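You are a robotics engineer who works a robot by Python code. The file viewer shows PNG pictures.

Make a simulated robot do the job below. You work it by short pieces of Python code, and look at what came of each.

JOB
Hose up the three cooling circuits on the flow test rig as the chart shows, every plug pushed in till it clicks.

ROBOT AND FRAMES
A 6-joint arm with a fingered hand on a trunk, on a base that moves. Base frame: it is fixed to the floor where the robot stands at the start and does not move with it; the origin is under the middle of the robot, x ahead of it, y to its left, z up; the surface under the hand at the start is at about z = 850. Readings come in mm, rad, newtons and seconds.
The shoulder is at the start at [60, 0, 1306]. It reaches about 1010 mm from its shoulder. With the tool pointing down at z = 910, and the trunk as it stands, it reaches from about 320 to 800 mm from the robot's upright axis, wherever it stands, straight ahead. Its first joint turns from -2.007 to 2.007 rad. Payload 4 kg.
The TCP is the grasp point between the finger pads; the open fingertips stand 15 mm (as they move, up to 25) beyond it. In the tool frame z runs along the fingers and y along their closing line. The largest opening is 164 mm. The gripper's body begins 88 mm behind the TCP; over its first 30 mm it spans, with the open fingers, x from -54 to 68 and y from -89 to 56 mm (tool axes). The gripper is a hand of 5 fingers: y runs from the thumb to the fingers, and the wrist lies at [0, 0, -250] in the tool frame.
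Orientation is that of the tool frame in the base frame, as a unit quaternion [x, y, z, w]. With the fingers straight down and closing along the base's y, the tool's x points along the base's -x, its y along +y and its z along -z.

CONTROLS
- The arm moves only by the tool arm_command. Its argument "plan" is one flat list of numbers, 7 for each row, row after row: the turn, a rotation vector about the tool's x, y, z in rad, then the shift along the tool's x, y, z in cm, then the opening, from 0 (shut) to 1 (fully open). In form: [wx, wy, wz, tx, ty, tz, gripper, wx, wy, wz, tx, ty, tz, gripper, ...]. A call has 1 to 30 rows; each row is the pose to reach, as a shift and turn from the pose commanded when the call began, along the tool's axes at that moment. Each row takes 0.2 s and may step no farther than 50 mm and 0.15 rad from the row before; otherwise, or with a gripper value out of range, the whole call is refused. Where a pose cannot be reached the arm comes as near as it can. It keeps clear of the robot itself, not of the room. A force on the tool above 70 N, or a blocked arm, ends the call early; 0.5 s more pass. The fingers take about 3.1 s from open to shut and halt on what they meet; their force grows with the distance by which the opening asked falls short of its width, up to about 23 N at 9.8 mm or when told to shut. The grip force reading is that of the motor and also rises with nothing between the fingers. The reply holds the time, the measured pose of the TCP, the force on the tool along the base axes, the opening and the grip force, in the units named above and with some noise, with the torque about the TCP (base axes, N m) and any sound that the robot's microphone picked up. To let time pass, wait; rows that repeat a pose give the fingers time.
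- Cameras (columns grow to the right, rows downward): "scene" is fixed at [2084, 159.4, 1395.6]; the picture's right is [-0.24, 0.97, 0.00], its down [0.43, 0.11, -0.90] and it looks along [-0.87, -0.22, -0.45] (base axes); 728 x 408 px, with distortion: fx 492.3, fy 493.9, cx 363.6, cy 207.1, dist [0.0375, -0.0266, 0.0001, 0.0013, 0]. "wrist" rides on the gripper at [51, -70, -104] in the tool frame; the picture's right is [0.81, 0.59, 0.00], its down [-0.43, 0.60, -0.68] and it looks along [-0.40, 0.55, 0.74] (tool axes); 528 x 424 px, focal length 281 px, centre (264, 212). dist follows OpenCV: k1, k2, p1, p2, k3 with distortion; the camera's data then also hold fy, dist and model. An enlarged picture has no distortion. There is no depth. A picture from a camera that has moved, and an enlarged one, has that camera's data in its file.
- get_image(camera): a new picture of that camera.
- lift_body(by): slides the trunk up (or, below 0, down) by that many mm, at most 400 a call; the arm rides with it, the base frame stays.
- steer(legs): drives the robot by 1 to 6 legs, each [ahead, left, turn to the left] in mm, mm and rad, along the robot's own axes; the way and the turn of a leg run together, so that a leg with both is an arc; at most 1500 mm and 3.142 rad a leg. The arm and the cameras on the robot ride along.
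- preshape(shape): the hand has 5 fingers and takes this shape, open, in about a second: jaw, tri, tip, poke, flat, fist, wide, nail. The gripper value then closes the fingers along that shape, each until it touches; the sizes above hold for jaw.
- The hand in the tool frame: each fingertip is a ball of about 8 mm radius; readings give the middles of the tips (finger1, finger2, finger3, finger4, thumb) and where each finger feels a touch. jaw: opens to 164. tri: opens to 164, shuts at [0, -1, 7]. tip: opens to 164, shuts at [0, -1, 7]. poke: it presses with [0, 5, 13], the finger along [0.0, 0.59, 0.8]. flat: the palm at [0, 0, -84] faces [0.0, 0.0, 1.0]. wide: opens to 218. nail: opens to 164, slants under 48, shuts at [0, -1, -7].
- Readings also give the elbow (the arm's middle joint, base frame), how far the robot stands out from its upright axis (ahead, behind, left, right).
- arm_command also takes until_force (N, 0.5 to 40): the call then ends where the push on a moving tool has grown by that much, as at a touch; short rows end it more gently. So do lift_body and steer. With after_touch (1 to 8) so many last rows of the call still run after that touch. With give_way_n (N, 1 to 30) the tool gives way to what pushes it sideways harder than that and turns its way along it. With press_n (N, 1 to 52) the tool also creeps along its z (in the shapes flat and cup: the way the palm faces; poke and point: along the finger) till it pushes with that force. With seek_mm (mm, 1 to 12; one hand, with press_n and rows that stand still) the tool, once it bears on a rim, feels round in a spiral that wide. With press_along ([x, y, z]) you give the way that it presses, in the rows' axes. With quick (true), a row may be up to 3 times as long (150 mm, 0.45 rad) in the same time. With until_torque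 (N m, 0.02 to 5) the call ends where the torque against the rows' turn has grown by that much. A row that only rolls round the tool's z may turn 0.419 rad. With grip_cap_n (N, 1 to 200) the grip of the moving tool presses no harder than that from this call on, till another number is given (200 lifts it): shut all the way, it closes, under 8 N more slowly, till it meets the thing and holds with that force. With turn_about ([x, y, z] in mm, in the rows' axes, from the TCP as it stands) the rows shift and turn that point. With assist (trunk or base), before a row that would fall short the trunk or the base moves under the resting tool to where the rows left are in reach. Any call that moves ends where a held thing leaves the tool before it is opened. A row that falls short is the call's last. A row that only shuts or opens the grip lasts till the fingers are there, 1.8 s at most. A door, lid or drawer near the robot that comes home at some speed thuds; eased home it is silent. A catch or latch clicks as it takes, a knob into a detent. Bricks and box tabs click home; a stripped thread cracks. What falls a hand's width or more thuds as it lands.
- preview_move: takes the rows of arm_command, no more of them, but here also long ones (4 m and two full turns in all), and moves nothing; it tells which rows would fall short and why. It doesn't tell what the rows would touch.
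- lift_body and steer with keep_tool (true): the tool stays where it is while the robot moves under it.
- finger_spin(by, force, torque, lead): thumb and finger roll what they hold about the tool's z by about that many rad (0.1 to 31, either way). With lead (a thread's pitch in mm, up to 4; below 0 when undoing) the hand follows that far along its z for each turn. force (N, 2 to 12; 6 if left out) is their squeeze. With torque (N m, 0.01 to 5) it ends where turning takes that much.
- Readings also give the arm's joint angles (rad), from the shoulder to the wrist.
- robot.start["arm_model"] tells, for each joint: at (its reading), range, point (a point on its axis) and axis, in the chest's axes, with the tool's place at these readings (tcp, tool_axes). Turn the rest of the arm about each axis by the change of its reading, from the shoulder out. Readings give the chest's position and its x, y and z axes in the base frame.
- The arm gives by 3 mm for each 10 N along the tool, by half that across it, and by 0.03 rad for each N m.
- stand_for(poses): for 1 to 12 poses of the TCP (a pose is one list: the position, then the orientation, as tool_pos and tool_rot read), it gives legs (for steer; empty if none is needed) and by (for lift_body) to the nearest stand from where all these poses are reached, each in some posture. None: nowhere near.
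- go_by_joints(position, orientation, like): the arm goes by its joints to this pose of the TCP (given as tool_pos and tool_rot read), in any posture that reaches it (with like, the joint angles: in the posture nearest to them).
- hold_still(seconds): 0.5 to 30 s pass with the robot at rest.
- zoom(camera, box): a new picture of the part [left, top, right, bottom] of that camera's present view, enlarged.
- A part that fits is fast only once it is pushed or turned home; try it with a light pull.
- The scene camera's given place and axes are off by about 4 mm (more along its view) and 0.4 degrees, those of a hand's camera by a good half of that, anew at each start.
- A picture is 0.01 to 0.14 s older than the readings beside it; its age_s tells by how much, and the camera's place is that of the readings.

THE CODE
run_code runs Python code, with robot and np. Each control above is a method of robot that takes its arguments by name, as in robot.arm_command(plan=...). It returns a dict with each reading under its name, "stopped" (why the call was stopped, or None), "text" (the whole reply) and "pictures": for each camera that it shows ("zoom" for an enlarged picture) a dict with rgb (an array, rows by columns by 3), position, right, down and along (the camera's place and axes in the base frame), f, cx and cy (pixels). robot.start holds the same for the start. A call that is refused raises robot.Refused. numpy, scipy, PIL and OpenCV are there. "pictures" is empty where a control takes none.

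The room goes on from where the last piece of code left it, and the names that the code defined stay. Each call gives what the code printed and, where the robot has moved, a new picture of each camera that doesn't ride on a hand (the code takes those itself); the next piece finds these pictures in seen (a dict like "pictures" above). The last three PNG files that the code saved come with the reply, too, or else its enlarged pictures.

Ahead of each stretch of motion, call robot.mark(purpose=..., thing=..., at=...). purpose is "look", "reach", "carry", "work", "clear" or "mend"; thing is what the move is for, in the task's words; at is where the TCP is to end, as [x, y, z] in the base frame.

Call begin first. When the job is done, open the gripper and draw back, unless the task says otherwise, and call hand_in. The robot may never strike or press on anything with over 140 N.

Request:
begin()

```text
The code runs in /workdir/runs/start0.
time: 0.0
tool_pos: [412.2, -278.9, 1062.0]
tool_rot: [-0.001, 1.0, 0.0, -0.001]
force: [0.4, 0.1, 0.1]
torque: [-0.02, -0.03, -0.02]
width: 164.0
gripper_force: 0.0
shape: jaw
fingertips: [[85.2, -28.6, 6.6], [52.2, 73.7, 7.3], [-53.5, 73.1, 7.0], [-84.8, -27.4, 6.9], [0.4, -90.1, 6.9]]
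joint angles: [0.672, 0.41, 0.0, 2.094, 0.0, 0.637, -2.243]
elbow: [198.5, -109.8, 1612.9]
trunk travel left (down, up): [-834.0, 156.0]
robot x, y, heading: [-5.2, 1.8, 0.004]
stands out: [508.0, 308.0, 308.0, 378.0]
chest position: [1.3, 0.1, 1306.4]
chest axes: [[1.0, 0.0, -0.001], [0.0, 1.0, 0.0002], [0.001, -0.0002, 1.0]]
at 0 s; pictures: scene
```

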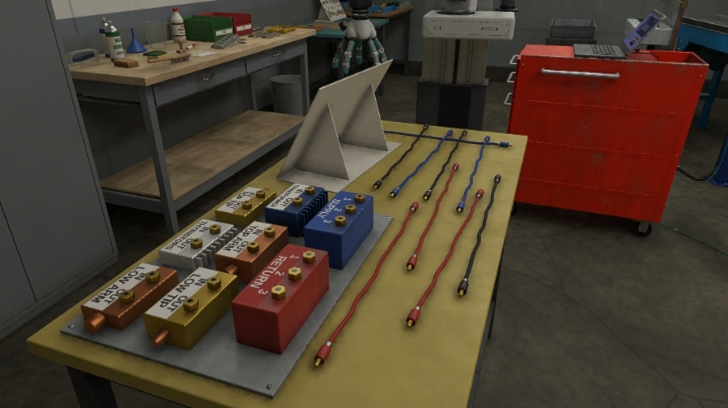

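```python
import numpy as np, json
from PIL import Image
s=robot.start
print({k:v for k,v in s.items() if k not in('pictures','text')})
for k,v in s['pictures'].items(): print(k,{a:b for a,b in v.items() if a!='rgb'})
r=robot.get_image(camera='wrist')
Image.fromarray(r['pictures']['wrist']['rgb']).resize((1056,848),Image.LANCZOS).save('w0.png')
print({a:b for a,b in r['pictures']['wrist'].items() if a!='rgb'})
z=robot.zoom(camera='scene',box=[40,160,400,400])
print({a:b for a,b in z['pictures']['zoom'].items() if a!='rgb'}, z['pictures']['zoom']['rgb'].shape)
Image.fromarray(z['pictures']['zoom']['rgb']).save('z0.png')
z=robot.zoom(camera='scene',box=[290,100,560,380])
Image.fromarray(z['pictures']['zoom']['rgb']).save('z1.png')
```

```text
{'stopped': None, 'time': 0.0, 'tool_pos': [412.2, -278.9, 1062.0], 'tool_rot': [-0.001, 1.0, 0.0, -0.001], 'force': [0.4, 0.1, 0.1], 'torque': [-0.02, -0.03, -0.02], 'width': 164.0, 'gripper_force': 0.0, 'shape': 'jaw', 'fingertips': [[85.2, -28.6, 6.6], [52.2, 73.7, 7.3], [-53.5, 73.1, 7.0], [-84.8, -27.4, 6.9], [0.4, -90.1, 6.9]], 'joint angles': [0.672, 0.41, 0.0, 2.094, 0.0, 0.637, -2.243], 'elbow': [198.5, -109.8, 1612.9], 'trunk travel left (down, up)': [-834.0, 156.0], 'robot x, y, heading': [-5.2, 1.8, 0.004], 'stands out': [508.0, 308.0, 308.0, 378.0], 'chest position': [1.3, 0.1, 1306.4], 'chest axes': [[1.0, 0.0, -0.001], [0.0, 1.0, 0.0002], [0.001, -0.0002, 1.0]], 'arm_model': {'at': [0.67213, 0.41068, 0.0, 2.09422, -0.00017, 0.63687, -2.24275], 'range': [[-1.95477, 1.95477], [-0.31416, 2.70526], [0.0, 0.0], [0.03491, 2.56563], [-2.86234, 2.86234], [-1.41372, 1.41372], [-3.00197, 3.00197]], 'point': [[58.8, 0.3, -99.6], [58.7, 0.3, 0.4], [91.7, -26.0, 97.5], [196.6, -109.6, 308.4], [281.4, -177.0, 227.7], [409.5, -278.8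, 6.8], [409.5, -278.8, -63.2]], 'axis': [[0.001, -0.0002, -1.0], [0.6226, 0.7825, 0.0004], [0.0, 0.0, 0.0], [0.6226, 0.7825, 0.0004], [0.4661, -0.3704, -0.8035], [0.6225, 0.7826, 0.0004], [0.0008, -0.0002, -1.0]], 'slides': [False, False, False, False, False, False, False], 'tcp': [409.7, -278.9, -243.2], 'tool_axes': [[-1.0, -0.0001, -0.0008], [-0.0001, 1.0, -0.0002], [0.0008, -0.0002, -1.0]]}}
scene {'position': array([2084. ,  159.4, 1395.6]), 'right': array([-0.2445,  0.9696,  0.    ]), 'down': array([ 0.4317,  0.1089, -0.8954]), 'along': array([-0.8682, -0.2189, -0.4453]), 'f': 492.3, 'cx': 363.6, 'cy': 207.1, 'fy': 493.9, 'dist': array([ 0.0375, -0.0266,  0.0001,  0.0013,  0.    ]), 'model': 'radial', 'age_s': 0.045}
wrist {'position': array([ 360.6, -349.8, 1165. ]), 'right': array([-0.8088,  0.5879,  0.0027]), 'down': array([0.4346, 0.5947, 0.6764]), 'along': array([ 0.3961,  0.5483, -0.7365]), 'f': 280.6, 'cx': 264.0, 'cy': 212.0, 'age_s': 0.019}
{'position': array([ 360.6, -349.8, 1165. ]), 'right': array([-0.8088,  0.5879,  0.0027]), 'down': array([0.4346, 0.5947, 0.6764]), 'along': array([ 0.3961,  0.5483, -0.7365]), 'f': 280.6, 'cx': 264.0, 'cy': 212.0, 'age_s': 0.019}
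{'position': array([2084. ,  159.4, 1395.6]), 'right': array([-0.2445,  0.9696,  0.    ]), 'down': array([ 0.4317,  0.1089, -0.8954]), 'along': array([-0.8682, -0.2189, -0.4453]), 'f': 845.0, 'cx': 608.0, 'cy': 80.4, 'age_s': 0.045} (409, 728, 3)
at 0 s; pictures: w0.png, z0.png, z1.png
```

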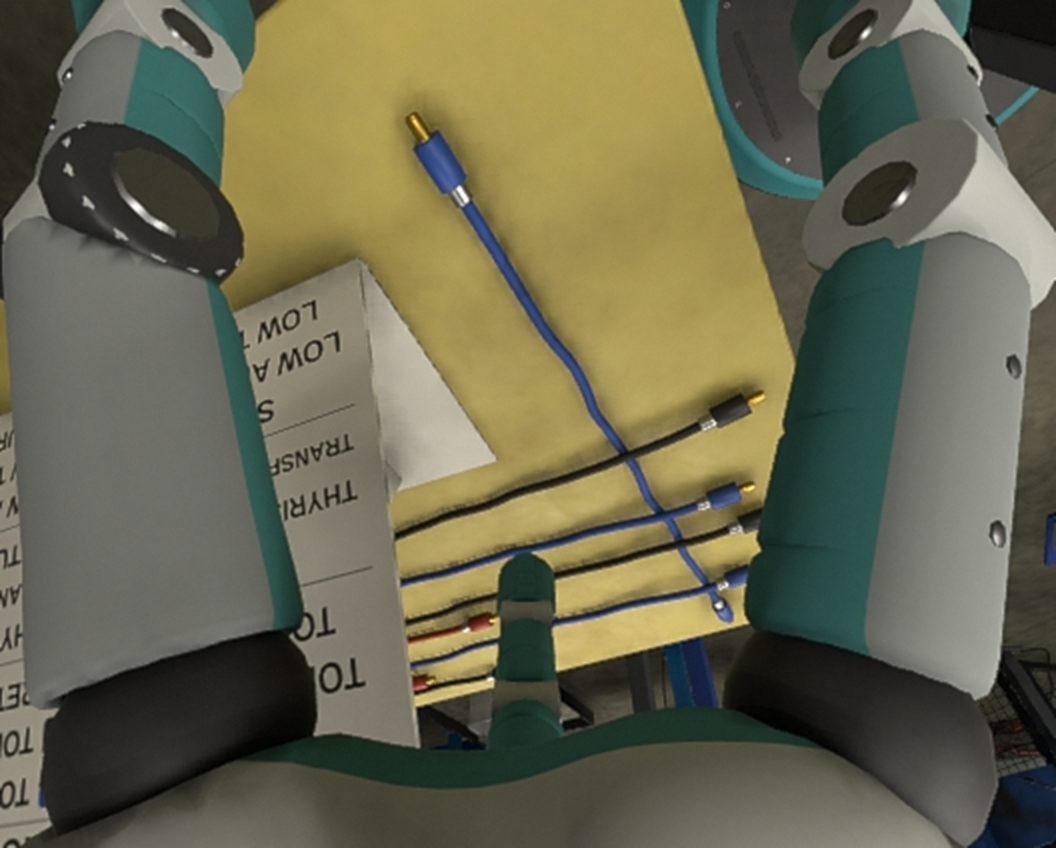

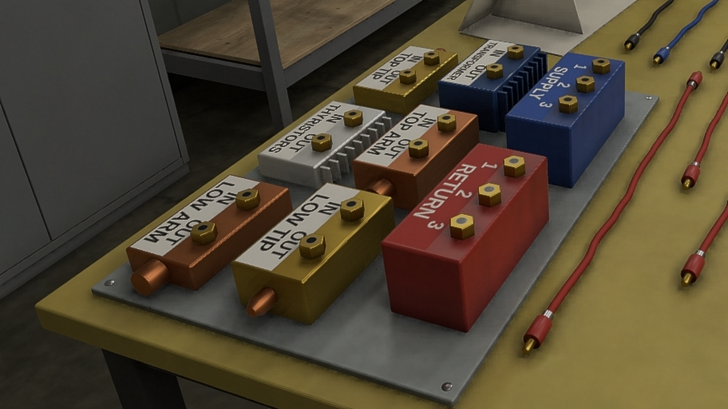

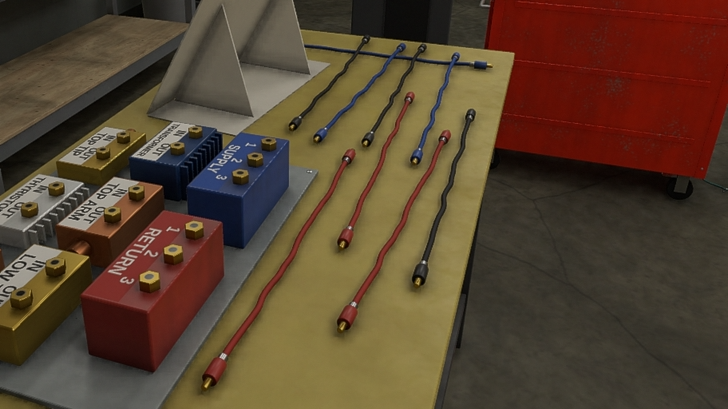

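```python
import cv2
from scipy.spatial.transform import Rotation as Rot
np.set_printoptions(precision=1,suppress=True,linewidth=160)
def ray(p,u,v):
    if 'dist' in p and p.get('dist') is not None:
        K=np.array([[p['f'],0,p['cx']],[0,p.get('fy',p['f']),p['cy']],[0,0,1]])
        x,y=cv2.undistortPoints(np.array([[[u,v]]],float),K,np.array(p['dist']))[0,0]
    else:
        x=(u-p['cx'])/p['f']; y=(v-p['cy'])/p.get('fy',p['f'])
    d=np.array(p['along'])+x*np.array(p['right'])+y*np.array(p['down'])
    return np.array(p['position'],float), d/np.linalg.norm(d)
def onz(p,u,v,z):
    o,d=ray(p,u,v); return o+d*(z-o[2])/d[2]
def proj(p,P):
    q=np.array(P,float)-p['position']
    x=q@p['right']/(q@p['along']); y=q@p['down']/(q@p['along'])
    if 'dist' in p and p.get('dist') is not None:
        k=p['dist']; r2=x*x+y*y; f=1+k[0]*r2+k[1]*r2*r2
        x,y=x*f+2*k[2]*x*y+k[3]*(r2+2*x*x), y*f+k[2]*(r2+2*y*y)+2*k[3]*x*y
    return np.array([p['cx']+p['f']*x,p['cy']+p.get('fy',p['f'])*y])
def tri(obs):
    A=np.zeros((3,3));b=np.zeros(3)
    for p,u,v in obs:
        o,d=ray(p,u,v); M=np.eye(3)-np.outer(d,d); A+=M;b+=M@o
    X=np.linalg.solve(A,b)
    return X,[float(np.linalg.norm(np.cross(X-ray(p,u,v)[0],ray(p,u,v)[1]))) for p,u,v in obs]
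S0=s['pictures']['scene']; W0=r['pictures']['wrist']
for n,(u,v) in dict(tab_nl=(27,341),tab_fr=(527,136),tab_r=(468,406),plate1=(61,329),plate2=(272,396),plate3=(392,217),st1=(277,179),st2=(334,192),st3=(400,145),red1a=(318,363),red1b=(415,205),red2a=(410,268),red2b=(456,165),red3a=(410,325),red3b=(481,191),blk3a=(461,294),blk3b=(498,177),blk1a=(376,187),blk1b=(427,126),blu1a=(392,195),blu1b=(451,131),blk2a=(425,199),blk2b=(465,130),blu2a=(459,211),blu2b=(488,138),blu3=(511,145)).items():
    print(n,onz(S0,u,v,855))
for n,(u,v) in dict(blu3=(206,58),blk1b=(381,198),blu1b=(376,244),blu3b=(363,308),st=(180,130),st2=(248,230)).items(): print(n,onz(W0,u,v,858))
def zs(box,name=None,cam='scene'):
    p=robot.zoom(camera=cam,box=[int(round(b)) for b in box])['pictures']['zoom']
    if name: Image.fromarray(p['rgb']).save(name)
    return p
Z1=zs([380,115,520,195],'z0.png'); Z2=zs([270,0,520,140],'z1.png'); Z3=zs([295,300,425,380],'z2.png')
```

```text
tab_nl [1621.1 -508.1  855. ]
tab_fr [360.7 305.2 855. ]
tab_r [1581.3  178.6  855. ]
plate1 [1584.4 -478.   855. ]
plate2 [1630.9  -86.3  855. ]
plate3 [1064.5  -28.3  855. ]
st1 [ 919.2 -382.8  855. ]
st2 [ 962.9 -203.5  855. ]
st3 [ 556.4 -102.1  855. ]
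red1a [1556.1  -44.6  855. ]
red1b [987.4  14.7 855. ]
red2a [1268.5   48.2  855. ]
red2b [691.6  91.2 855. ]
red3a [1436.7   75.7  855. ]
red3b [862.5 169.9 855. ]
blk3a [1329.5  151.7  855. ]
blk3b [755.1 212.2 855. ]
blk1a [ 904.7 -103.6  855. ]
blk1b [326.9 -43.7 855. ]
blu1a [943.9 -52.1 855. ]
blu1b [365.8  47.  855. ]
blk2a [947.  34. 855.]
blk2b [342.3  94.4 855. ]
blu2a [994.  122.9 855. ]
blu2b [414.1 176.2 855. ]
blu3 [469.5 250.9 855. ]
blu3 [ 450.6 -322.   858. ]
blk1b [375.4 -44.9 858. ]
blu1b [417.9  47.  858. ]
blu3b [518.6 234.3 858. ]
st [ 528.5 -284.6  858. ]
st2 [ 568.8 -104.9  858. ]
at 0 s; pictures: z0.png, z1.png, z2.png
```

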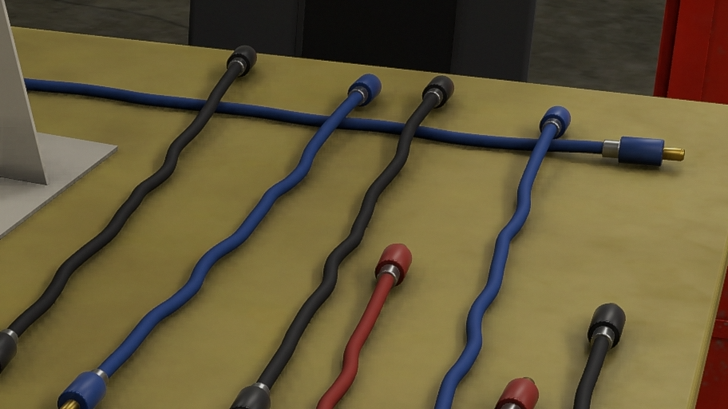

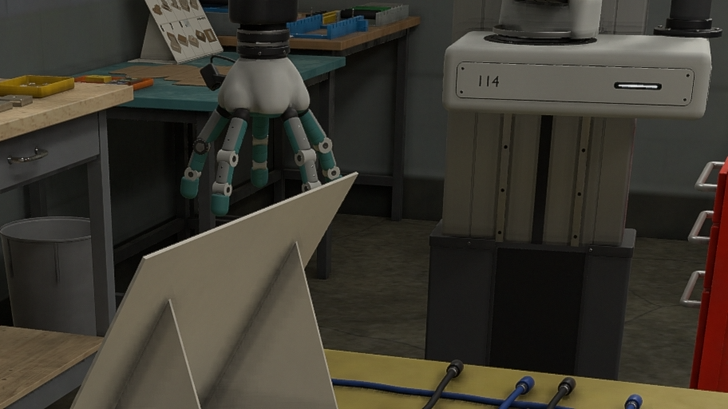

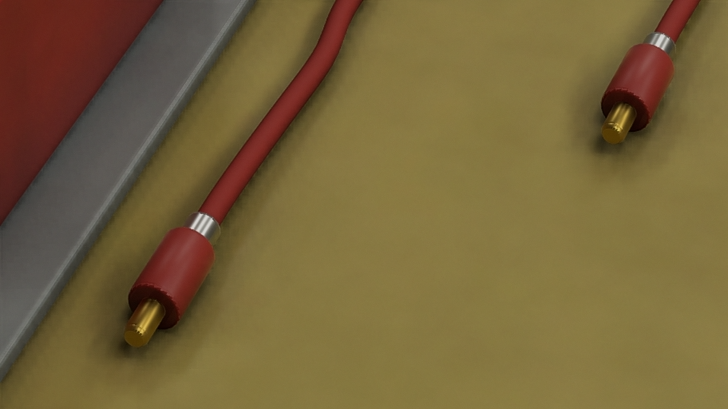

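```python
for n,(u,v) in dict(cart_wheel=(643,235),cart_wheel2=(514,214),bench_leg=(175,232),bench_leg2=(308,150),cab1=(117,262),cab2=(0,338),leg=(488,345)).items():
    print(n,onz(S0,u,v,0))
Wz=zs([300,150,420,330],'z0.png','wrist')
Z4=zs([480,20,728,260],'z1.png')
Z5=zs([320,0,410,90],'z2.png')
```

```text
cart_wheel [-680.8 1092.7    0. ]
cart_wheel2 [-771.4  395.8    0. ]
bench_leg [  -60.1 -1501.9     0. ]
bench_leg2 [-1551.4 -1232.5     0. ]
cab1 [  291.7 -1609.4     0. ]
cab2 [  901.2 -1686.6     0. ]
leg [455.5 269.7   0. ]
at 0 s; pictures: z0.png, z1.png, z2.png
```

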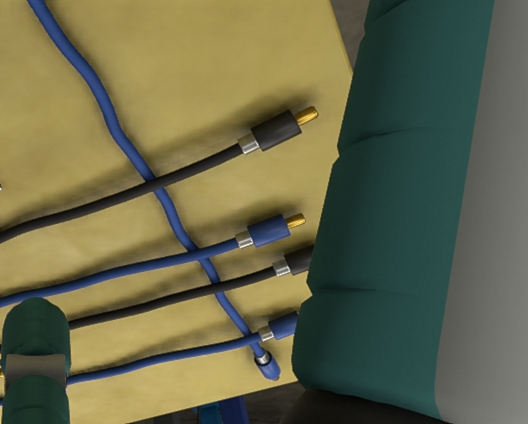

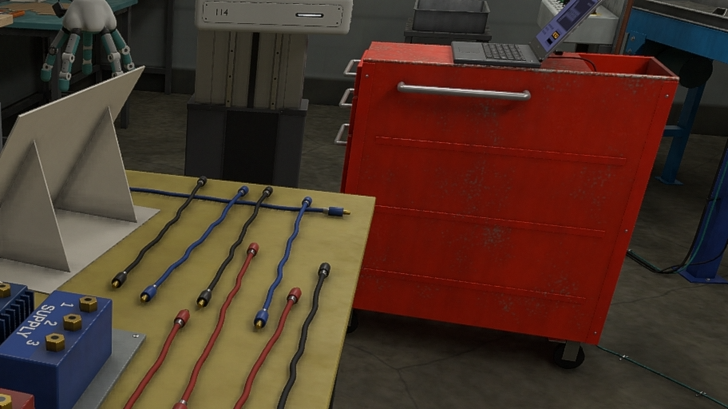

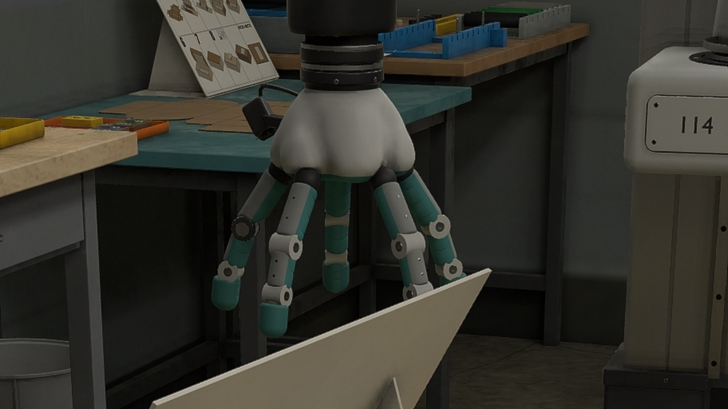

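```python
print(tri([(Wz,276,131),(Z1,241,60)]))
print(tri([(Wz,269,230),(Z1,365,88)]))
print(tri([(Wz,269,367),(Z1,641,150)]))
print(tri([(Wz,264,358),(Z1,611,148)]))
print('stand corner',tri([(W0,248,230),(Z1,117,147)]))
print(tri([(W0,207.5,357),(Z5,489,269)]))
for z in (850,860):
  print([onz(S0,*p,z) for p in [(277,179),(334,192),(400,145)]], onz(W0,180,130,z),onz(W0,248,230,z))
print(robot.preview_move(plan=[0,0,0,0,-30,-10,1])['text'])
```

```text
(array([396.7, -44.8, 868.1]), [7.227468396609279, 7.2274683966093844])
(array([437.4,  43.8, 866.5]), [8.03511367899121, 8.035113678991106])
(array([514. , 224.4, 865. ]), [6.392075382223659, 6.392075382223708])
(array([511.5, 206.4, 864.5]), [5.777930457208572, 5.777930457208891])
stand corner (array([ 567.4, -100. ,  860.2]), [5.559481638200524, 5.559481638200367])
(array([ 532.1, -161.4, 1098.4]), [30.63858392101741, 30.63858392101748])
[array([ 908.5, -387.8,  850. ]), array([ 952.5, -206.8,  850. ]), array([ 542.3, -104.5,  850. ])] [ 532.8 -282.9  850. ] [574.2 -98.6 850. ]
[array([ 930. , -377.8,  860. ]), array([ 973.3, -200.1,  860. ]), array([570.5, -99.7, 860. ])] [ 527.4 -285.   860. ] [ 567.4 -106.5  860. ]
every row is in reach
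fingertips at the last pose, as now bent (base frame): [[326.0, -607.0, 1155.0], [358.0, -506.0, 1155.0], [464.0, -506.0, 1155.0], [496.0, -607.0, 1155.0], [411.0, -669.0, 1155.0]]
at 0 s; pictures: scene
```

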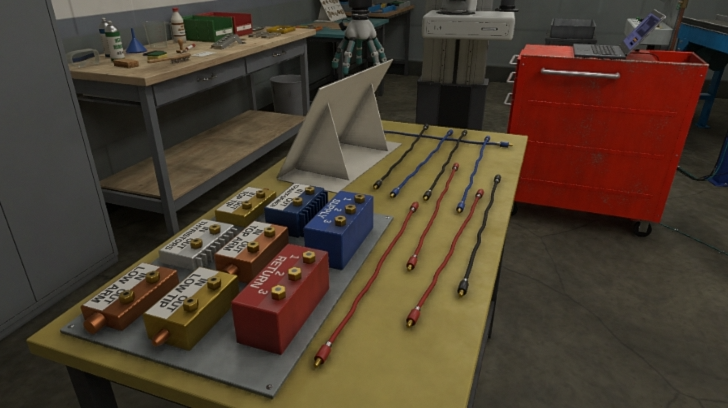

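```python
from scipy.spatial.transform import Slerp
from scipy.interpolate import CubicSpline, PchipInterpolator
last=dict(s)
LOG=[]
def upd(r,quiet=False):
    global last
    last=r; LOG.append({k:v for k,v in r.items() if k not in('pictures',)})
    if not quiet:
        print('t',r.get('time'),'stop',r.get('stopped'),'pos',r.get('tool_pos'),'F',r.get('force'),'T',r.get('torque'),'w',r.get('width'),'gf',r.get('gripper_force'),'q',r.get('joint angles'))
    return r
def cur():
    return np.array(last['tool_pos'],float), Rot.from_quat(last['tool_rot'])
CAMP=np.array([51,-70,-104.])
def rows_from(poses,P0,R0):
    rows=[]
    for P,R,g in poses:
        rows+=list((R0.inv()*R).as_rotvec())+list(R0.inv().apply(np.array(P)-P0)/10)+[float(np.clip(g,0,1))]
    return [float(x) for x in rows]
def line(P0,R0,g0,P1,R1,g1,step=42,rstep=0.13,ease=True,n=None):
    d=np.linalg.norm(P1-P0); a=(R0.inv()*R1).magnitude()
    k=1.3 if ease else 1
    if n is None: n=max(1,int(np.ceil(k*max(d/step,a/rstep))))
    sl=Slerp([0,1],Rot.concatenate([R0,R1])); out=[]
    for i in range(1,n+1):
        t=i/n
        if ease: t=0.4*t+0.6*(3*t*t-2*t**3)
        out.append((P0+(P1-P0)*t,sl(t),g0+(g1-g0)*t))
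    return out
P0,R0=cur()
Rt=Rot.from_rotvec(np.radians(21)*np.array(W0['right'])*-1)*R0
print('along',Rt.apply([-0.40,0.55,0.74]))
Pt=np.array([480,-680,1230.])-Rt.apply(CAMP)
print(Pt)
pl=rows_from(line(P0,R0,1,Pt,Rt,1),P0,R0)
print(len(pl)//7, robot.preview_move(plan=pl)['text'])
```

```text
along [ 0.5  0.7 -0.4]
[ 549.3 -584.4 1163.8]
11 would fall short: row 9, 10, 11 (row 9: joint 5 at its end (1 is at the shoulder); short by 17.0 mm and 0.017 rad; no clear posture reaches the last pose from here; it does with the base 71.0 mm ahead and -71.0 to the left; it does with the tool turned by [-0.506, 0.017, -0.105] rad about the base axes; with assist the robot looks for a place from which the rows are in reach)
fingertips at the last pose, as now bent (base frame): [[466.0, -607.0, 1132.0], [494.0, -511.0, 1168.0], [598.0, -515.0, 1190.0], [632.0, -612.0, 1168.0], [551.0, -669.0, 1132.0]]
at 0 s; pictures: scene
```

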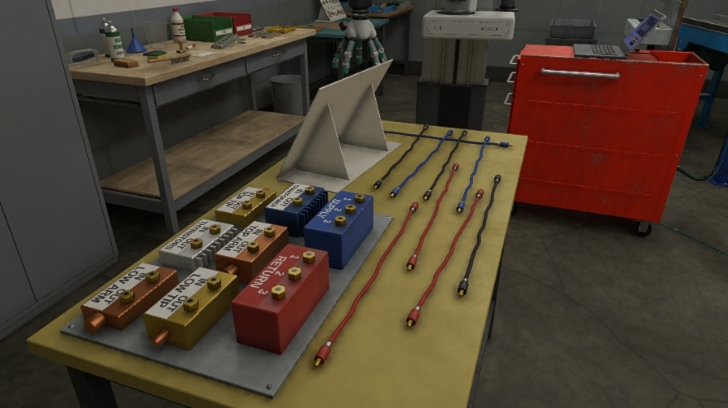

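```python
AM=s['arm_model']; q_at=np.array(AM['at']); QR=np.array(AM['range']); JP=np.array(AM['point']); JA=np.array(AM['axis'])
TCP0=np.array(AM['tcp']); TA0=np.array(AM['tool_axes']).T
ACT=[0,1,3,4,5,6]
JA=np.array([a/np.linalg.norm(a) if np.linalg.norm(a)>0 else a for a in JA])
def rodr(a,t):
    K=np.array([[0,-a[2],a[1]],[a[2],0,-a[0]],[-a[1],a[0],0]]); return np.eye(3)+np.sin(t)*K+(1-np.cos(t))*K@K
def fk(q,full=False):
    Rm=np.eye(3); t=np.zeros(3); pts=[];axs=[]
    for i in ACT:
        pts.append(Rm@JP[i]+t); axs.append(Rm@JA[i])
        Ri=rodr(JA[i],q[i]-q_at[i]); ti=JP[i]-Ri@JP[i]
        t=Rm@ti+t; Rm=Rm@Ri
    P=Rm@TCP0+t; R=Rm@TA0
    return (P,R,np.array(pts),np.array(axs)) if full else (P,R)
def ik(Pc,Rc,q0,it=60):
    q=np.array(q0,float)
    for _ in range(it):
        P,R,pts,axs=fk(q,True)
        e=np.r_[(Pc-P)/300,Rot.from_matrix(Rc@R.T).as_rotvec()]
        if np.linalg.norm(e)<1e-4: break
        J=np.vstack([np.cross(axs,P-pts).T/300,axs.T])
        dq=np.linalg.solve(J.T@J+1e-4*np.eye(6),J.T@e)
        dq*=min(1,0.4/np.abs(dq).max())
        q[ACT]+=dq
    return q,np.linalg.norm(e)
def chest(r=None):
    r=r or last
    return np.array(r['chest position'],float),np.array(r['chest axes'],float).T
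def chest_at(x,y,h,z=1306.4): return np.array([x,y,z]),Rot.from_euler('z',h).as_matrix()
def ikw(P,R,ch,q0):
    c,A=ch; return ik(A.T@(np.array(P)-c),A.T@R.as_matrix(),q0)
def margin(q):
    return np.minimum(q-QR[:,0],QR[:,1]-q)[ACT]
np.set_printoptions(precision=2,suppress=True,linewidth=170)
print(np.linalg.norm(JP[3]-JP[1]),np.linalg.norm(JP[5]-JP[3]))
for cam,tgt in [((480,-680,1230),(740,-250,965)),((400,-600,1280),(740,-250,965)),((400,-560,1300),(730,-250,965)),((420,-520,1300),(730,-250,965))]:
    d=np.array(tgt,float)-cam; d/=np.linalg.norm(d)
    Ra,_=Rot.align_vectors([d],[W0['along']]); Rt=Ra*R0
    Pt=np.array(cam)-Rt.apply(CAMP)
    q,e=ikw(Pt,Rt,chest(),last['joint angles']); print(Pt,np.degrees(Ra.magnitude()),q,e,margin(q).min())
```

```text
354.90621296336866 406.10049248923593
[ 539.96 -580.19 1161.01] 19.967792192683543 [ 0.98  1.19  0.    0.51  0.28  1.63 -2.61] 0.12810531374257073 -0.21162064833298166
[ 477.06 -521.59 1201.07] 15.895953783826235 [ 0.99  0.75  0.    1.15  0.28  1.24 -2.57] 8.166569897392484e-05 0.17002172349225653
[ 476.91 -488.95 1214.25] 13.604595685887658 [ 0.94  0.62  0.    1.33  0.22  1.14 -2.5 ] 2.97216161409036e-07 0.2737450364923961
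[ 496.56 -454.73 1209.47] 12.582780375088804 [ 0.87  0.56  0.    1.44  0.17  1.05 -2.4 ] 6.554096299469195e-08 0.3641955921964093
at 0 s; pictures: none, as the robot has not moved
```

```python
cam=np.array([400,-600,1280.]); d=np.array([740,-250,965.])-cam; d/=np.linalg.norm(d)
Ra,_=Rot.align_vectors([d],[W0['along']]); Rt=Ra*R0; Pt=cam-Rt.apply(CAMP)
robot.mark(purpose='look',thing='the chart',at=[float(x) for x in Pt])
upd(robot.arm_command(plan=rows_from(line(P0,R0,1,Pt,Rt,1),P0,R0)))
def wi(name='w0.png',k=2):
    p=robot.get_image(camera='wrist')['pictures']['wrist']
    if name: Image.fromarray(p['rgb']).resize((528*k,424*k),Image.LANCZOS).save(name)
    return p
W1=wi()
```

```text
t 2.9 stop None pos [473.7, -522.5, 1201.8] F [0.8, -0.2, 0.3] T [0.01, 0.04, 0.01] w 164.0 gf 0.0 q [1.0, 0.737, 0.0, 1.171, 0.279, 1.241, -2.58]
at 3 s; pictures: scene, w0.png
```

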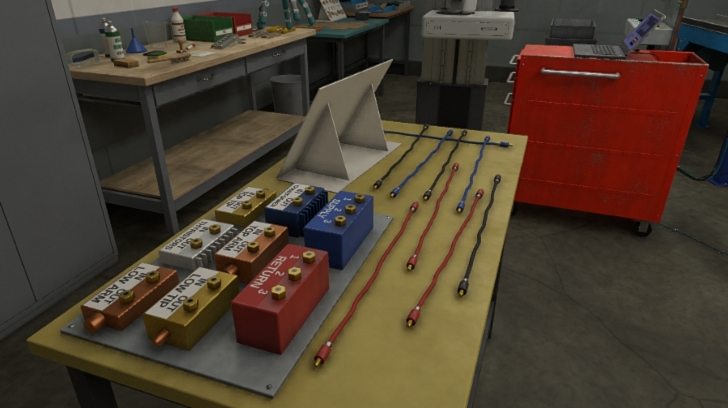

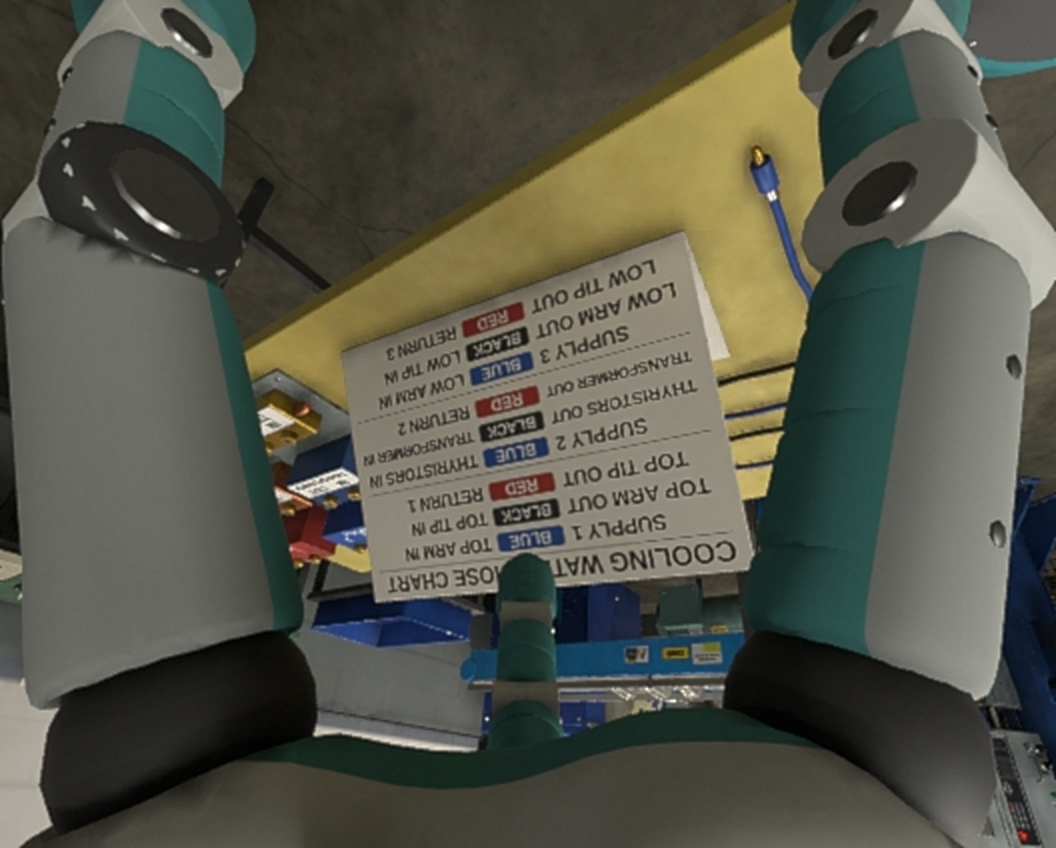

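```python
Zc=zs([160,108,390,308],None,'wrist')
Image.fromarray(Zc['rgb']).rotate(180).resize((1056,848),Image.LANCZOS).save('z0.png')
ZA=zs([195,175,385,282],'z1.png'); ZB=zs([70,215,340,367],'z2.png')
```

```text
at 3 s; pictures: z0.png, z1.png, z2.png
```

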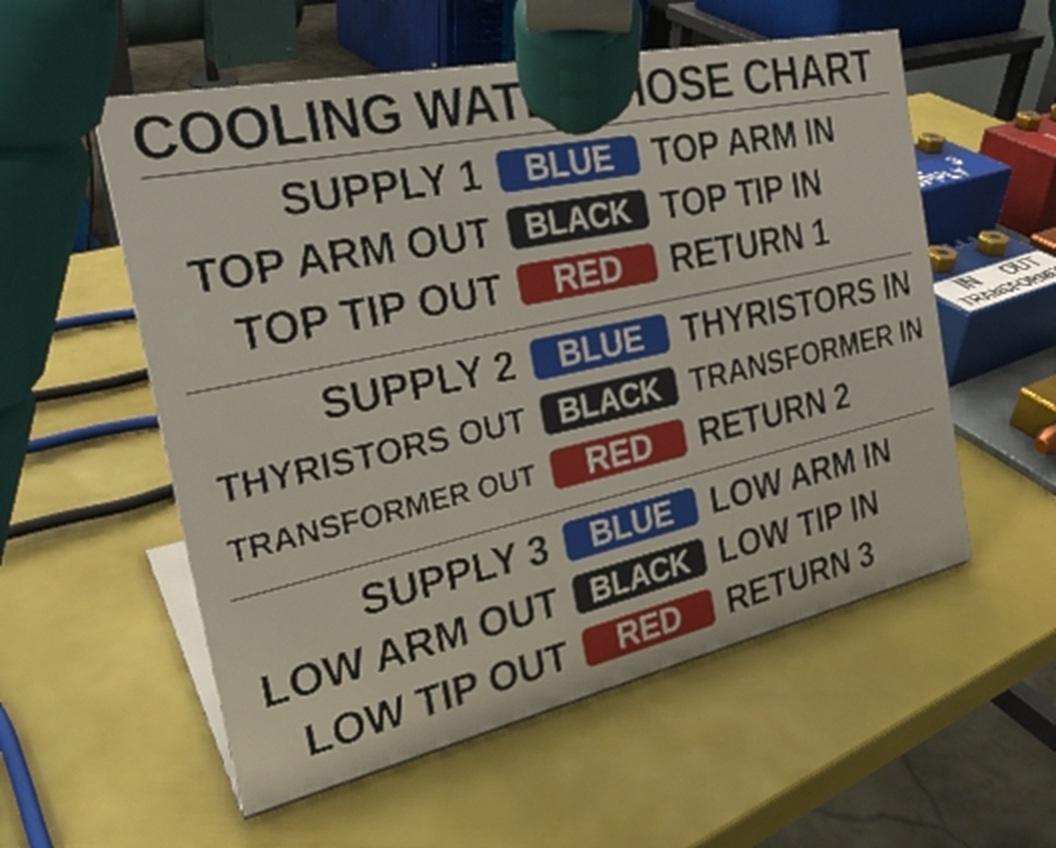

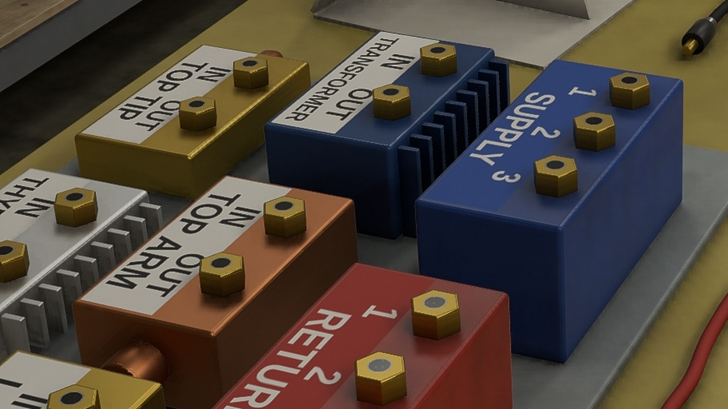

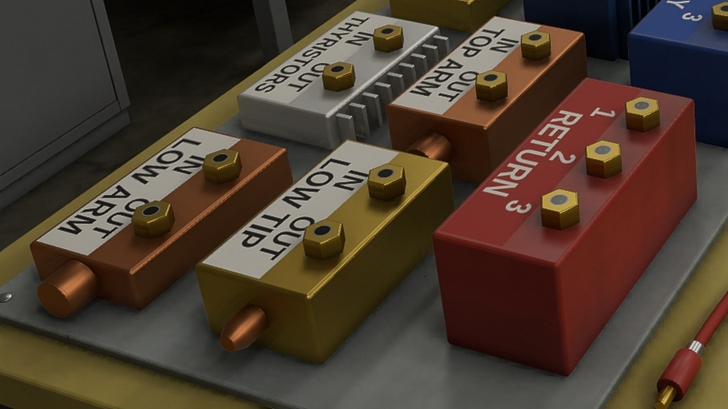

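```python
robot.mark(purpose='reach',thing='hose plug',at=[float(x) for x in last['tool_pos']])
r=upd(robot.preshape(shape='tri')); print(r['fingertips'])
W2=wi()
Zr=zs([90,170,220,300],'z0.png','wrist')
```

```text
t 3.8 stop None pos [473.7, -522.5, 1201.7] F [-0.2, -0.2, -0.1] T [0.03, 0.0, 0.01] w 164.0 gf 0.0 q [1.0, 0.737, 0.0, 1.171, 0.279, 1.241, -2.58]
[[111.0, -35.6, -9.0], [52.2, 73.7, 7.3], [-53.5, 73.1, 7.0], [-111.1, -36.2, -9.1], [0.4, -90.1, 6.9]]
at 4 s; pictures: scene, w0.png, z0.png
```

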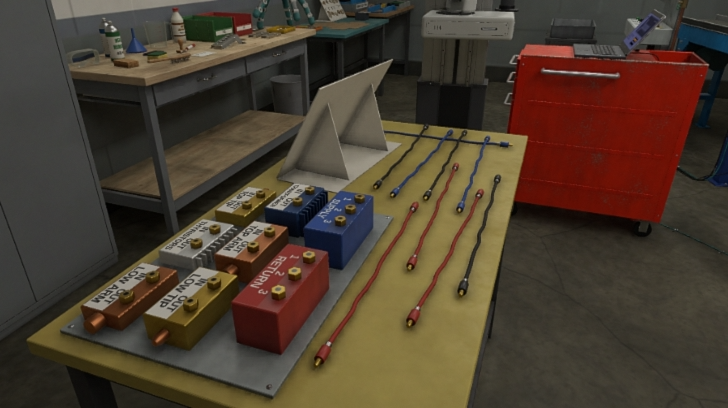

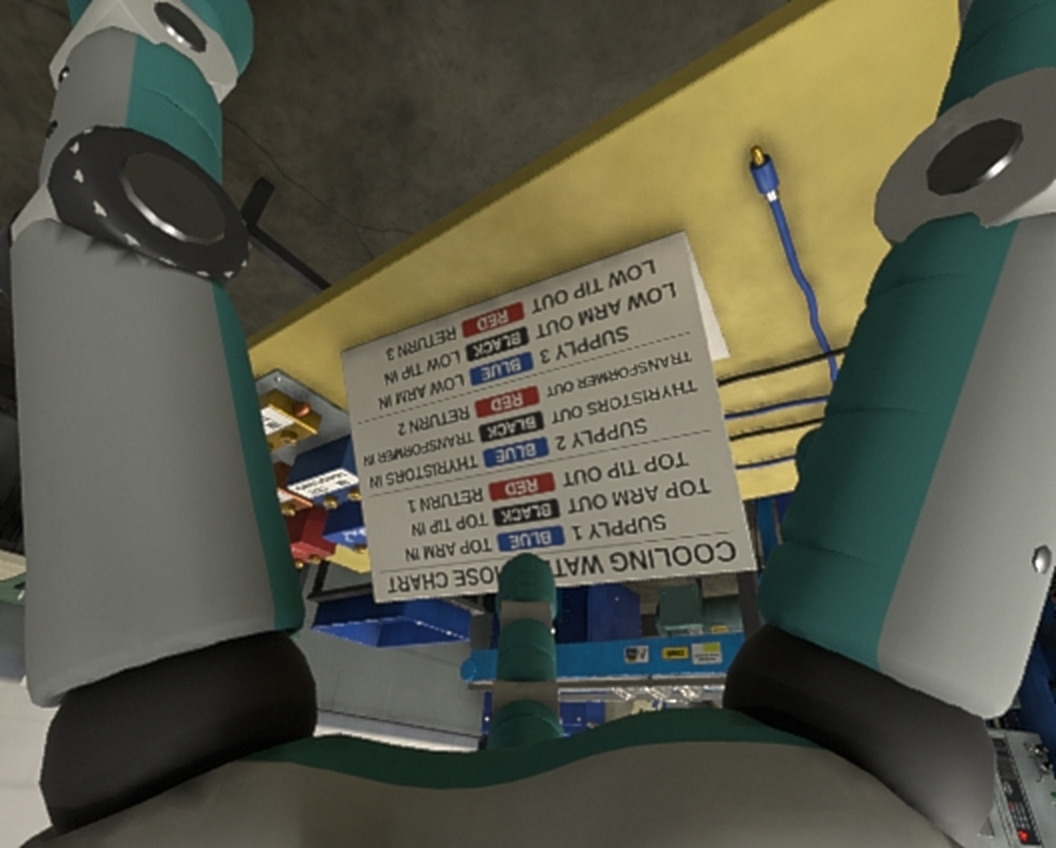

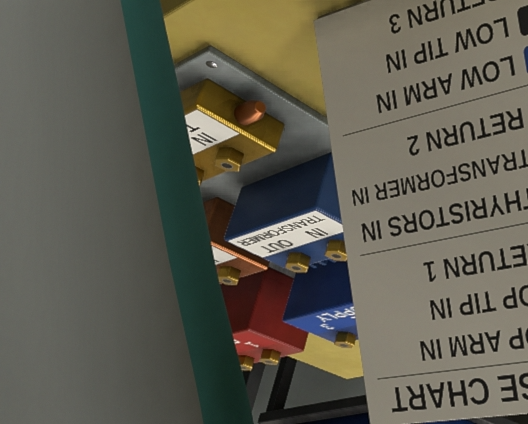

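```python
def full(p,u,v):
    o,d=ray(p,u,v); return proj(S0,o+d*1000)
rough=dict(TTi=(ZA,250,65),TTo=(ZA,197,104),TRi=(ZA,437,49),TRo=(ZA,390,91),S1=(ZA,629,80),S2=(ZA,593,121),S3=(ZA,555,164),TAi=(ZA,284,204),TAo=(ZA,221,263),
 THi=(ZB,388,31),THo=(ZB,339,68),LAi=(ZB,222,156),LAo=(ZB,151,209),LTi=(ZB,386,175),LTo=(ZB,322,230),R1=(ZB,642,106),R2=(ZB,602,149),R3=(ZB,559,199))
SZ={};tiles=[]
for n,(p,u,v) in rough.items():
    c=full(p,u,v); z=zs([c[0]-60,c[1]-34,c[0]+61,c[1]+34])
    o,d=ray(p,u,v); uv=proj(z,o+d*1000)
    im=z['rgb'].astype(float); x0,y0=int(uv[0])-60,int(uv[1])-45
    sub=im[y0:y0+120,x0:x0+120]
    sat=cv2.GaussianBlur((sub[...,0]+sub[...,1]-2*sub[...,2])/(sub.sum(2)+20),(0,0),1)
    m=(sat<0.22).astype(np.uint8); nl,lab=cv2.connectedComponents(m); l=lab[45,60]
    ys,xs=np.nonzero(lab==l); cx,cy=xs.mean(),ys.mean()
    SZ[n]=(z,x0+cx,y0+cy); 
    t=cv2.resize(z['rgb'][y0:y0+120,x0:x0+120],None,fx=1.5,fy=1.5,interpolation=cv2.INTER_CUBIC); cv2.circle(t,(int((cx+.5)*1.5),int((cy+.5)*1.5)),1,(255,0,0),-1); cv2.putText(t,n,(2,14),0,0.5,(255,255,255)); tiles.append(t)
    print(n,round(z['f']),l,len(xs),xs.max()-xs.min()+1,ys.max()-ys.min()+1)
Image.fromarray(np.vstack([np.hstack(tiles[i*6:i*6+6]) for i in range(3)])).save('z0.png')
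for n,uv in dict(TTi=(227,166),TRi=(337,255),TRo=(297,267),S3=(344,343),TAo=(228,279),R1=(270,360),R2=(244,366)).items(): print(n,tri([SZ[n],(Zr,*uv)]))
def height(p,top,bot,zb):
    B=onz(p,*bot,zb); o,d=ray(p,*top); t=((B-o)[:2]@d[:2])/(d[:2]@d[:2]); return B,(o+t*d)[2]-zb
for n,a in dict(S=(ZA,(561,227),(564,362)),R=(ZB,(560,264),(568,374)),LT=(ZB,(307,297),(319,363)),LA=(ZB,(130,274),(141,308)),TR=(ZA,(389,148),(392,238)),TT=(ZA,(188,158),(192,200))).items(): print(n,height(*a,859))
```

```text
TTi 2970 2 204 25 10
TTo 2970 2 236 27 11
TRi 2965 2 234 26 11
TRo 2965 2 275 28 12
S1 2963 2 283 29 12
S2 2963 2 331 30 14
S3 2963 2 376 32 15
TAi 2970 2 358 31 14
TAo 2973 2 435 34 16
THi 2970 2 325 31 14
THo 2974 2 385 32 16
LAi 2974 3 553 38 20
LAo 2977 2 670 41 22
LTi 2974 2 624 39 21
LTo 2974 2 763 42 24
R1 2965 2 582 37 20
R2 2967 2 681 39 22
R3 2971 3 801 41 25
TTi (array([1105.97, -341.61,  904.38]), [0.14452320914720393, 0.1445232091473077])
TRi (array([1117.57, -213.39,  932.27]), [1.3135034202704339, 1.3135034202703868])
TRo (array([1177.13, -219.57,  931.7 ]), [0.5751181655599839, 0.5751181655599406])
S3 (array([1272.66,  -94.24,  949.1 ]), [1.8179101322278242, 1.8179101322277404])
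TAo (array([1336.57, -232.35,  908.67]), [16.485520783158005, 16.485520783157877])
R1 (array([1408.42, -107.51,  947.84]), [0.5409350735056639, 0.5409350735057543])
R2 (array([1460.91, -112.53,  947.59]), [1.3347957669953903, 1.3347957669954993])
S (array([1313.12,  -77.54,  859.  ]), np.float64(78.8493518238372))
R (array([1556.13, -103.48,  859.  ]), np.float64(77.64063447491571))
LT (array([1582.72, -245.12,  859.  ]), np.float64(47.60623481295511))
LA (array([1566.87, -375.43,  859.  ]), np.float64(26.12875587767485))
TR (array([1215.93, -207.88,  859.  ]), np.float64(57.382997940505106))
TT (array([1202.64, -338.4 ,  859.  ]), np.float64(27.83349092135859))
at 4 s; pictures: z0.png
```

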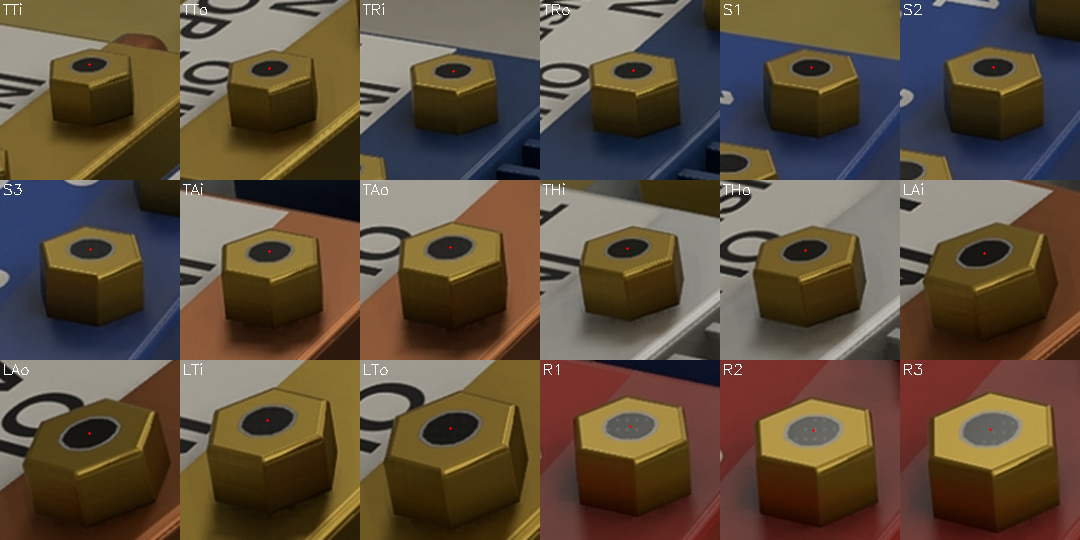

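```python
TH_=np.radians(-5.6); EU=np.array([np.cos(TH_),np.sin(TH_),0]); EV=np.array([-np.sin(TH_),np.cos(TH_),0]); EZ=np.array([0,0,1.])
ORG=1134*EU
def T2B(u,v,z=0): return ORG+u*EU+v*EV+z*EZ
def B2T(P): d=np.array(P,float)-ORG; return np.array([d@EU,d@EV,d[2]])
zz=dict(TT=903,TH=903,LA=902,TR=931,TA=925,LT=922,S=949,R=948)
SOCK={n:onz(*SZ[n],zz[n[:2]] if n[:2] in zz else zz[n[0]]) for n in SZ}
for n in SOCK: print(n,SOCK[n],B2T(SOCK[n]))
print('edges',B2T(onz(S0,527,136,855)),B2T(onz(S0,468,406,855)),B2T(onz(S0,27,341,855)))
def RH(tau,t):
    a=np.radians(tau)+TH_; t=np.radians(t); e=np.array([np.cos(a),np.sin(a),0])
    z=np.sin(t)*e-np.cos(t)*EZ; y=-np.cos(t)*e-np.sin(t)*EZ
    return Rot.from_matrix(np.c_[np.cross(y,z),y,z])
PP=np.array([0,18.6,7.])
def tcp_for(P,R,pp=None): return np.array(P,float)-R.apply(PP if pp is None else pp)
def stand(u,v,dz=0,h=-90):
    p=T2B(u,v); return chest_at(p[0],p[1],np.radians(h)+TH_,1306.4+dz)
def ik_any(P,R,ch):
    best=None
    for q7 in (-1.8,0,1.8):
        q,e=ikw(P,R,ch,[0,0.7,0,1.5,0,0.8,q7])
        q[6]=(q[6]+np.pi)%(2*np.pi)-np.pi
        m=margin(q).min() if e<1e-3 else -9
        if best is None or m>best[1]: best=(q,m)
    return best
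for v0 in (660,560):
  for dz in (0,140):
    ch=stand(0,v0,dz); print('--- stand v',v0,'dz',dz)
    for nm,(u,v,tau) in dict(blu1a=(-230,45,0),blu2a=(-190,225,0),end2=(-330,60,180),end2b=(-170,110,150)).items():
        R=RH(tau,52); q,m=ik_any(tcp_for(T2B(u,v,865),R),R,ch); print(nm,q,round(m,2))
    for n in ('S1','TAi','THi','TTi'):
        print(n,[(w,round(float(ik_any(tcp_for(SOCK[n]+40*EZ,RH(w,-38)),RH(w,-38),ch)[1]),2)) for w in (-30,0,30,60,90,120,150,180,210)])
```

```text
TTi [1103.24 -343.17  903.  ] [  -2.54 -233.87  903.  ]
TTo [1164.76 -349.2   903.  ] [  59.28 -233.87  903.  ]
TRi [1113.98 -213.38  931.  ] [  -4.52 -103.65  931.  ]
TRo [1175.45 -219.65  931.  ] [  57.27 -103.9   931.  ]
S1 [1163.61  -81.89  949.  ] [ 32.05  32.05 949.  ]
S2 [1217.46  -87.38  949.  ] [ 86.18  31.84 949.  ]
S3 [1270.9   -92.97  949.  ] [139.91  31.5  949.  ]
TAi [1304.96 -228.91  925.  ] [ 187.06 -100.48  925.  ]
TAo [1365.44 -235.13  925.  ] [ 247.87 -100.77  925.  ]
THi [1286.96 -361.44  903.  ] [ 182.09 -234.13  903.  ]
THo [1347.78 -367.67  903.  ] [ 243.23 -234.4   903.  ]
LAi [1468.17 -380.97  902.  ] [ 364.33 -235.89  902.  ]
LAo [1528.97 -387.11  902.  ] [ 425.45 -236.06  902.  ]
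LTi [1482.78 -250.06  922.  ] [ 366.1  -104.17  922.  ]
LTo [1543.62 -256.25  922.  ] [ 427.26 -104.4   922.  ]
R1 [1408.96 -107.88  948.  ] [278.76  30.13 948.  ]
R2 [1462.07 -113.48  948.  ] [332.17  29.73 948.  ]
R3 [1515.25 -118.91  948.  ] [385.63  29.52 948.  ]
edges [-804.8  338.9  855. ] [422.31 332.06 855.  ] [ 528.99 -347.44  855.  ]
--- stand v 660 dz 0
blu1a [0.65 1.63 0.   0.58 0.68 1.59 0.7 ] -0.17
blu2a [0.79 1.21 0.   1.54 0.63 1.21 0.29] 0.2
end2 [ 0.25  1.24  0.    1.45 -1.45  0.88 -0.59] 0.54
end2b [ 0.01  1.29  0.    1.33 -0.82  1.23 -0.48] 0.19
S1 [(-30, -0.0), (0, 0.34), (30, 0.64), (60, 0.42), (90, 0.37), (120, 0.45), (150, 0.62), (180, 0.41), (210, 0.07)]
TAi [(-30, -9.0), (0, -9.0), (30, 0.34), (60, 0.81), (90, 0.95), (120, 0.95), (150, 0.81), (180, 0.33), (210, -9.0)]
THi [(-30, -9.0), (0, -9.0), (30, -9.0), (60, 0.39), (90, 0.92), (120, 0.88), (150, -9.0), (180, -9.0), (210, -9.0)]
TTi [(-30, -9.0), (0, -9.0), (30, -9.0), (60, 0.9), (90, 1.08), (120, 0.89), (150, -9.0), (180, -9.0), (210, -9.0)]
--- stand v 660 dz 140
blu1a [0.65 1.82 0.   0.52 0.65 1.48 0.61] -9
blu2a [0.79 1.59 0.   1.17 0.64 1.19 0.28] 0.22
end2 [ 0.25  1.63  0.    1.06 -1.46  0.88 -0.57] 0.54
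end2b [ 0.01  1.7   0.    0.9  -0.81  1.24 -0.49] 0.18
S1 [(-30, 0.05), (0, 0.42), (30, 0.42), (60, 0.69), (90, 0.57), (120, 0.65), (150, 0.37), (180, 0.49), (210, 0.13)]
TAi [(-30, -9.0), (0, -9.0), (30, 0.28), (60, 0.85), (90, 1.14), (120, 1.14), (150, 0.84), (180, 0.27), (210, -9.0)]
THi [(-30, -9.0), (0, -9.0), (30, -9.0), (60, -9.0), (90, 0.43), (120, 0.29), (150, -9.0), (180, -9.0), (210, -9.0)]
TTi [(-30, -9.0), (0, -9.0), (30, -9.0), (60, 0.35), (90, 0.72), (120, 0.33), (150, -9.0), (180, -9.0), (210, -9.0)]
--- stand v 560 dz 0
blu1a [0.75 1.36 0.   1.16 0.63 1.38 0.45] 0.03
blu2a [0.94 1.13 0.   1.77 0.54 1.11 0.16] 0.3
end2 [ 0.31  1.13  0.    1.79 -1.7   0.86 -0.28] 0.55
end2b [ 0.01  1.15  0.    1.71 -0.9   1.06 -0.28] 0.35
S1 [(-30, 0.2), (0, 0.42), (30, 0.37), (60, 0.21), (90, 0.09), (120, 0.16), (150, 0.32), (180, 0.43), (210, 0.27)]
TAi [(-30, -9.0), (0, 0.05), (30, 0.47), (60, 0.72), (90, 0.62), (120, 0.6), (150, 0.68), (180, 0.53), (210, 0.12)]
THi [(-30, -9.0), (0, -9.0), (30, 0.26), (60, 0.81), (90, 1.03), (120, 1.07), (150, 0.77), (180, 0.19), (210, -9.0)]
TTi [(-30, -9.0), (0, -9.0), (30, 0.59), (60, 1.02), (90, 0.98), (120, 1.01), (150, 0.58), (180, -9.0), (210, -9.0)]
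--- stand v 560 dz 140
blu1a [0.75 1.82 0.   0.63 0.62 1.44 0.49] -0.02
blu2a [0.94 1.52 0.   1.43 0.55 1.07 0.13] 0.34
end2 [ 0.31  1.51  0.    1.46 -1.74  0.87 -0.22] 0.55
end2b [ 0.01  1.53  0.    1.37 -0.92  1.04 -0.24] 0.38
S1 [(-30, 0.24), (0, 0.28), (30, 0.08), (60, 0.42), (90, 0.32), (120, 0.38), (150, -0.01), (180, 0.26), (210, 0.27)]
TAi [(-30, -9.0), (0, -0.01), (30, 0.53), (60, 0.48), (90, 0.83), (120, 0.82), (150, 0.42), (180, 0.58), (210, 0.12)]
THi [(-30, -9.0), (0, -9.0), (30, -9.0), (60, 0.83), (90, 1.17), (120, 1.16), (150, 0.79), (180, -9.0), (210, -9.0)]
TTi [(-30, -9.0), (0, -9.0), (30, 0.6), (60, 0.81), (90, 1.2), (120, 0.82), (150, 0.59), (180, -9.0), (210, -9.0)]
at 4 s; pictures: none, as the robot has not moved
```

```python
robot.mark(purpose='reach',thing='blue hose plug (drive to the hose side of the table)',at=[454,-215,1202])
upd(robot.preshape(shape='jaw'),True)
r=upd(robot.steer(legs=[[-25,305,0]])); print(r['robot x, y, heading'],r['chest position'],r['chest axes'],r['stands out'])
W3=wi()
```

```text
t 6.9 stop None pos [449.2, -220.4, 1200.3] F [-0.2, 0.0, 0.8] T [0.0, 0.02, 0.02] w 164.0 gf 0.1 q [1.0, 0.738, 0.0, 1.169, 0.279, 1.243, -2.58]
[-23.8, 304.3, 0.004] [-24.7, 299.8, 1304.9] [[1.0, 0.003, -0.0011], [-0.003, 1.0, 0.0023], [0.0011, -0.0023, 1.0]] [569.0, 315.0, 308.0, 632.0]
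at 7 s; pictures: scene, w0.png
```

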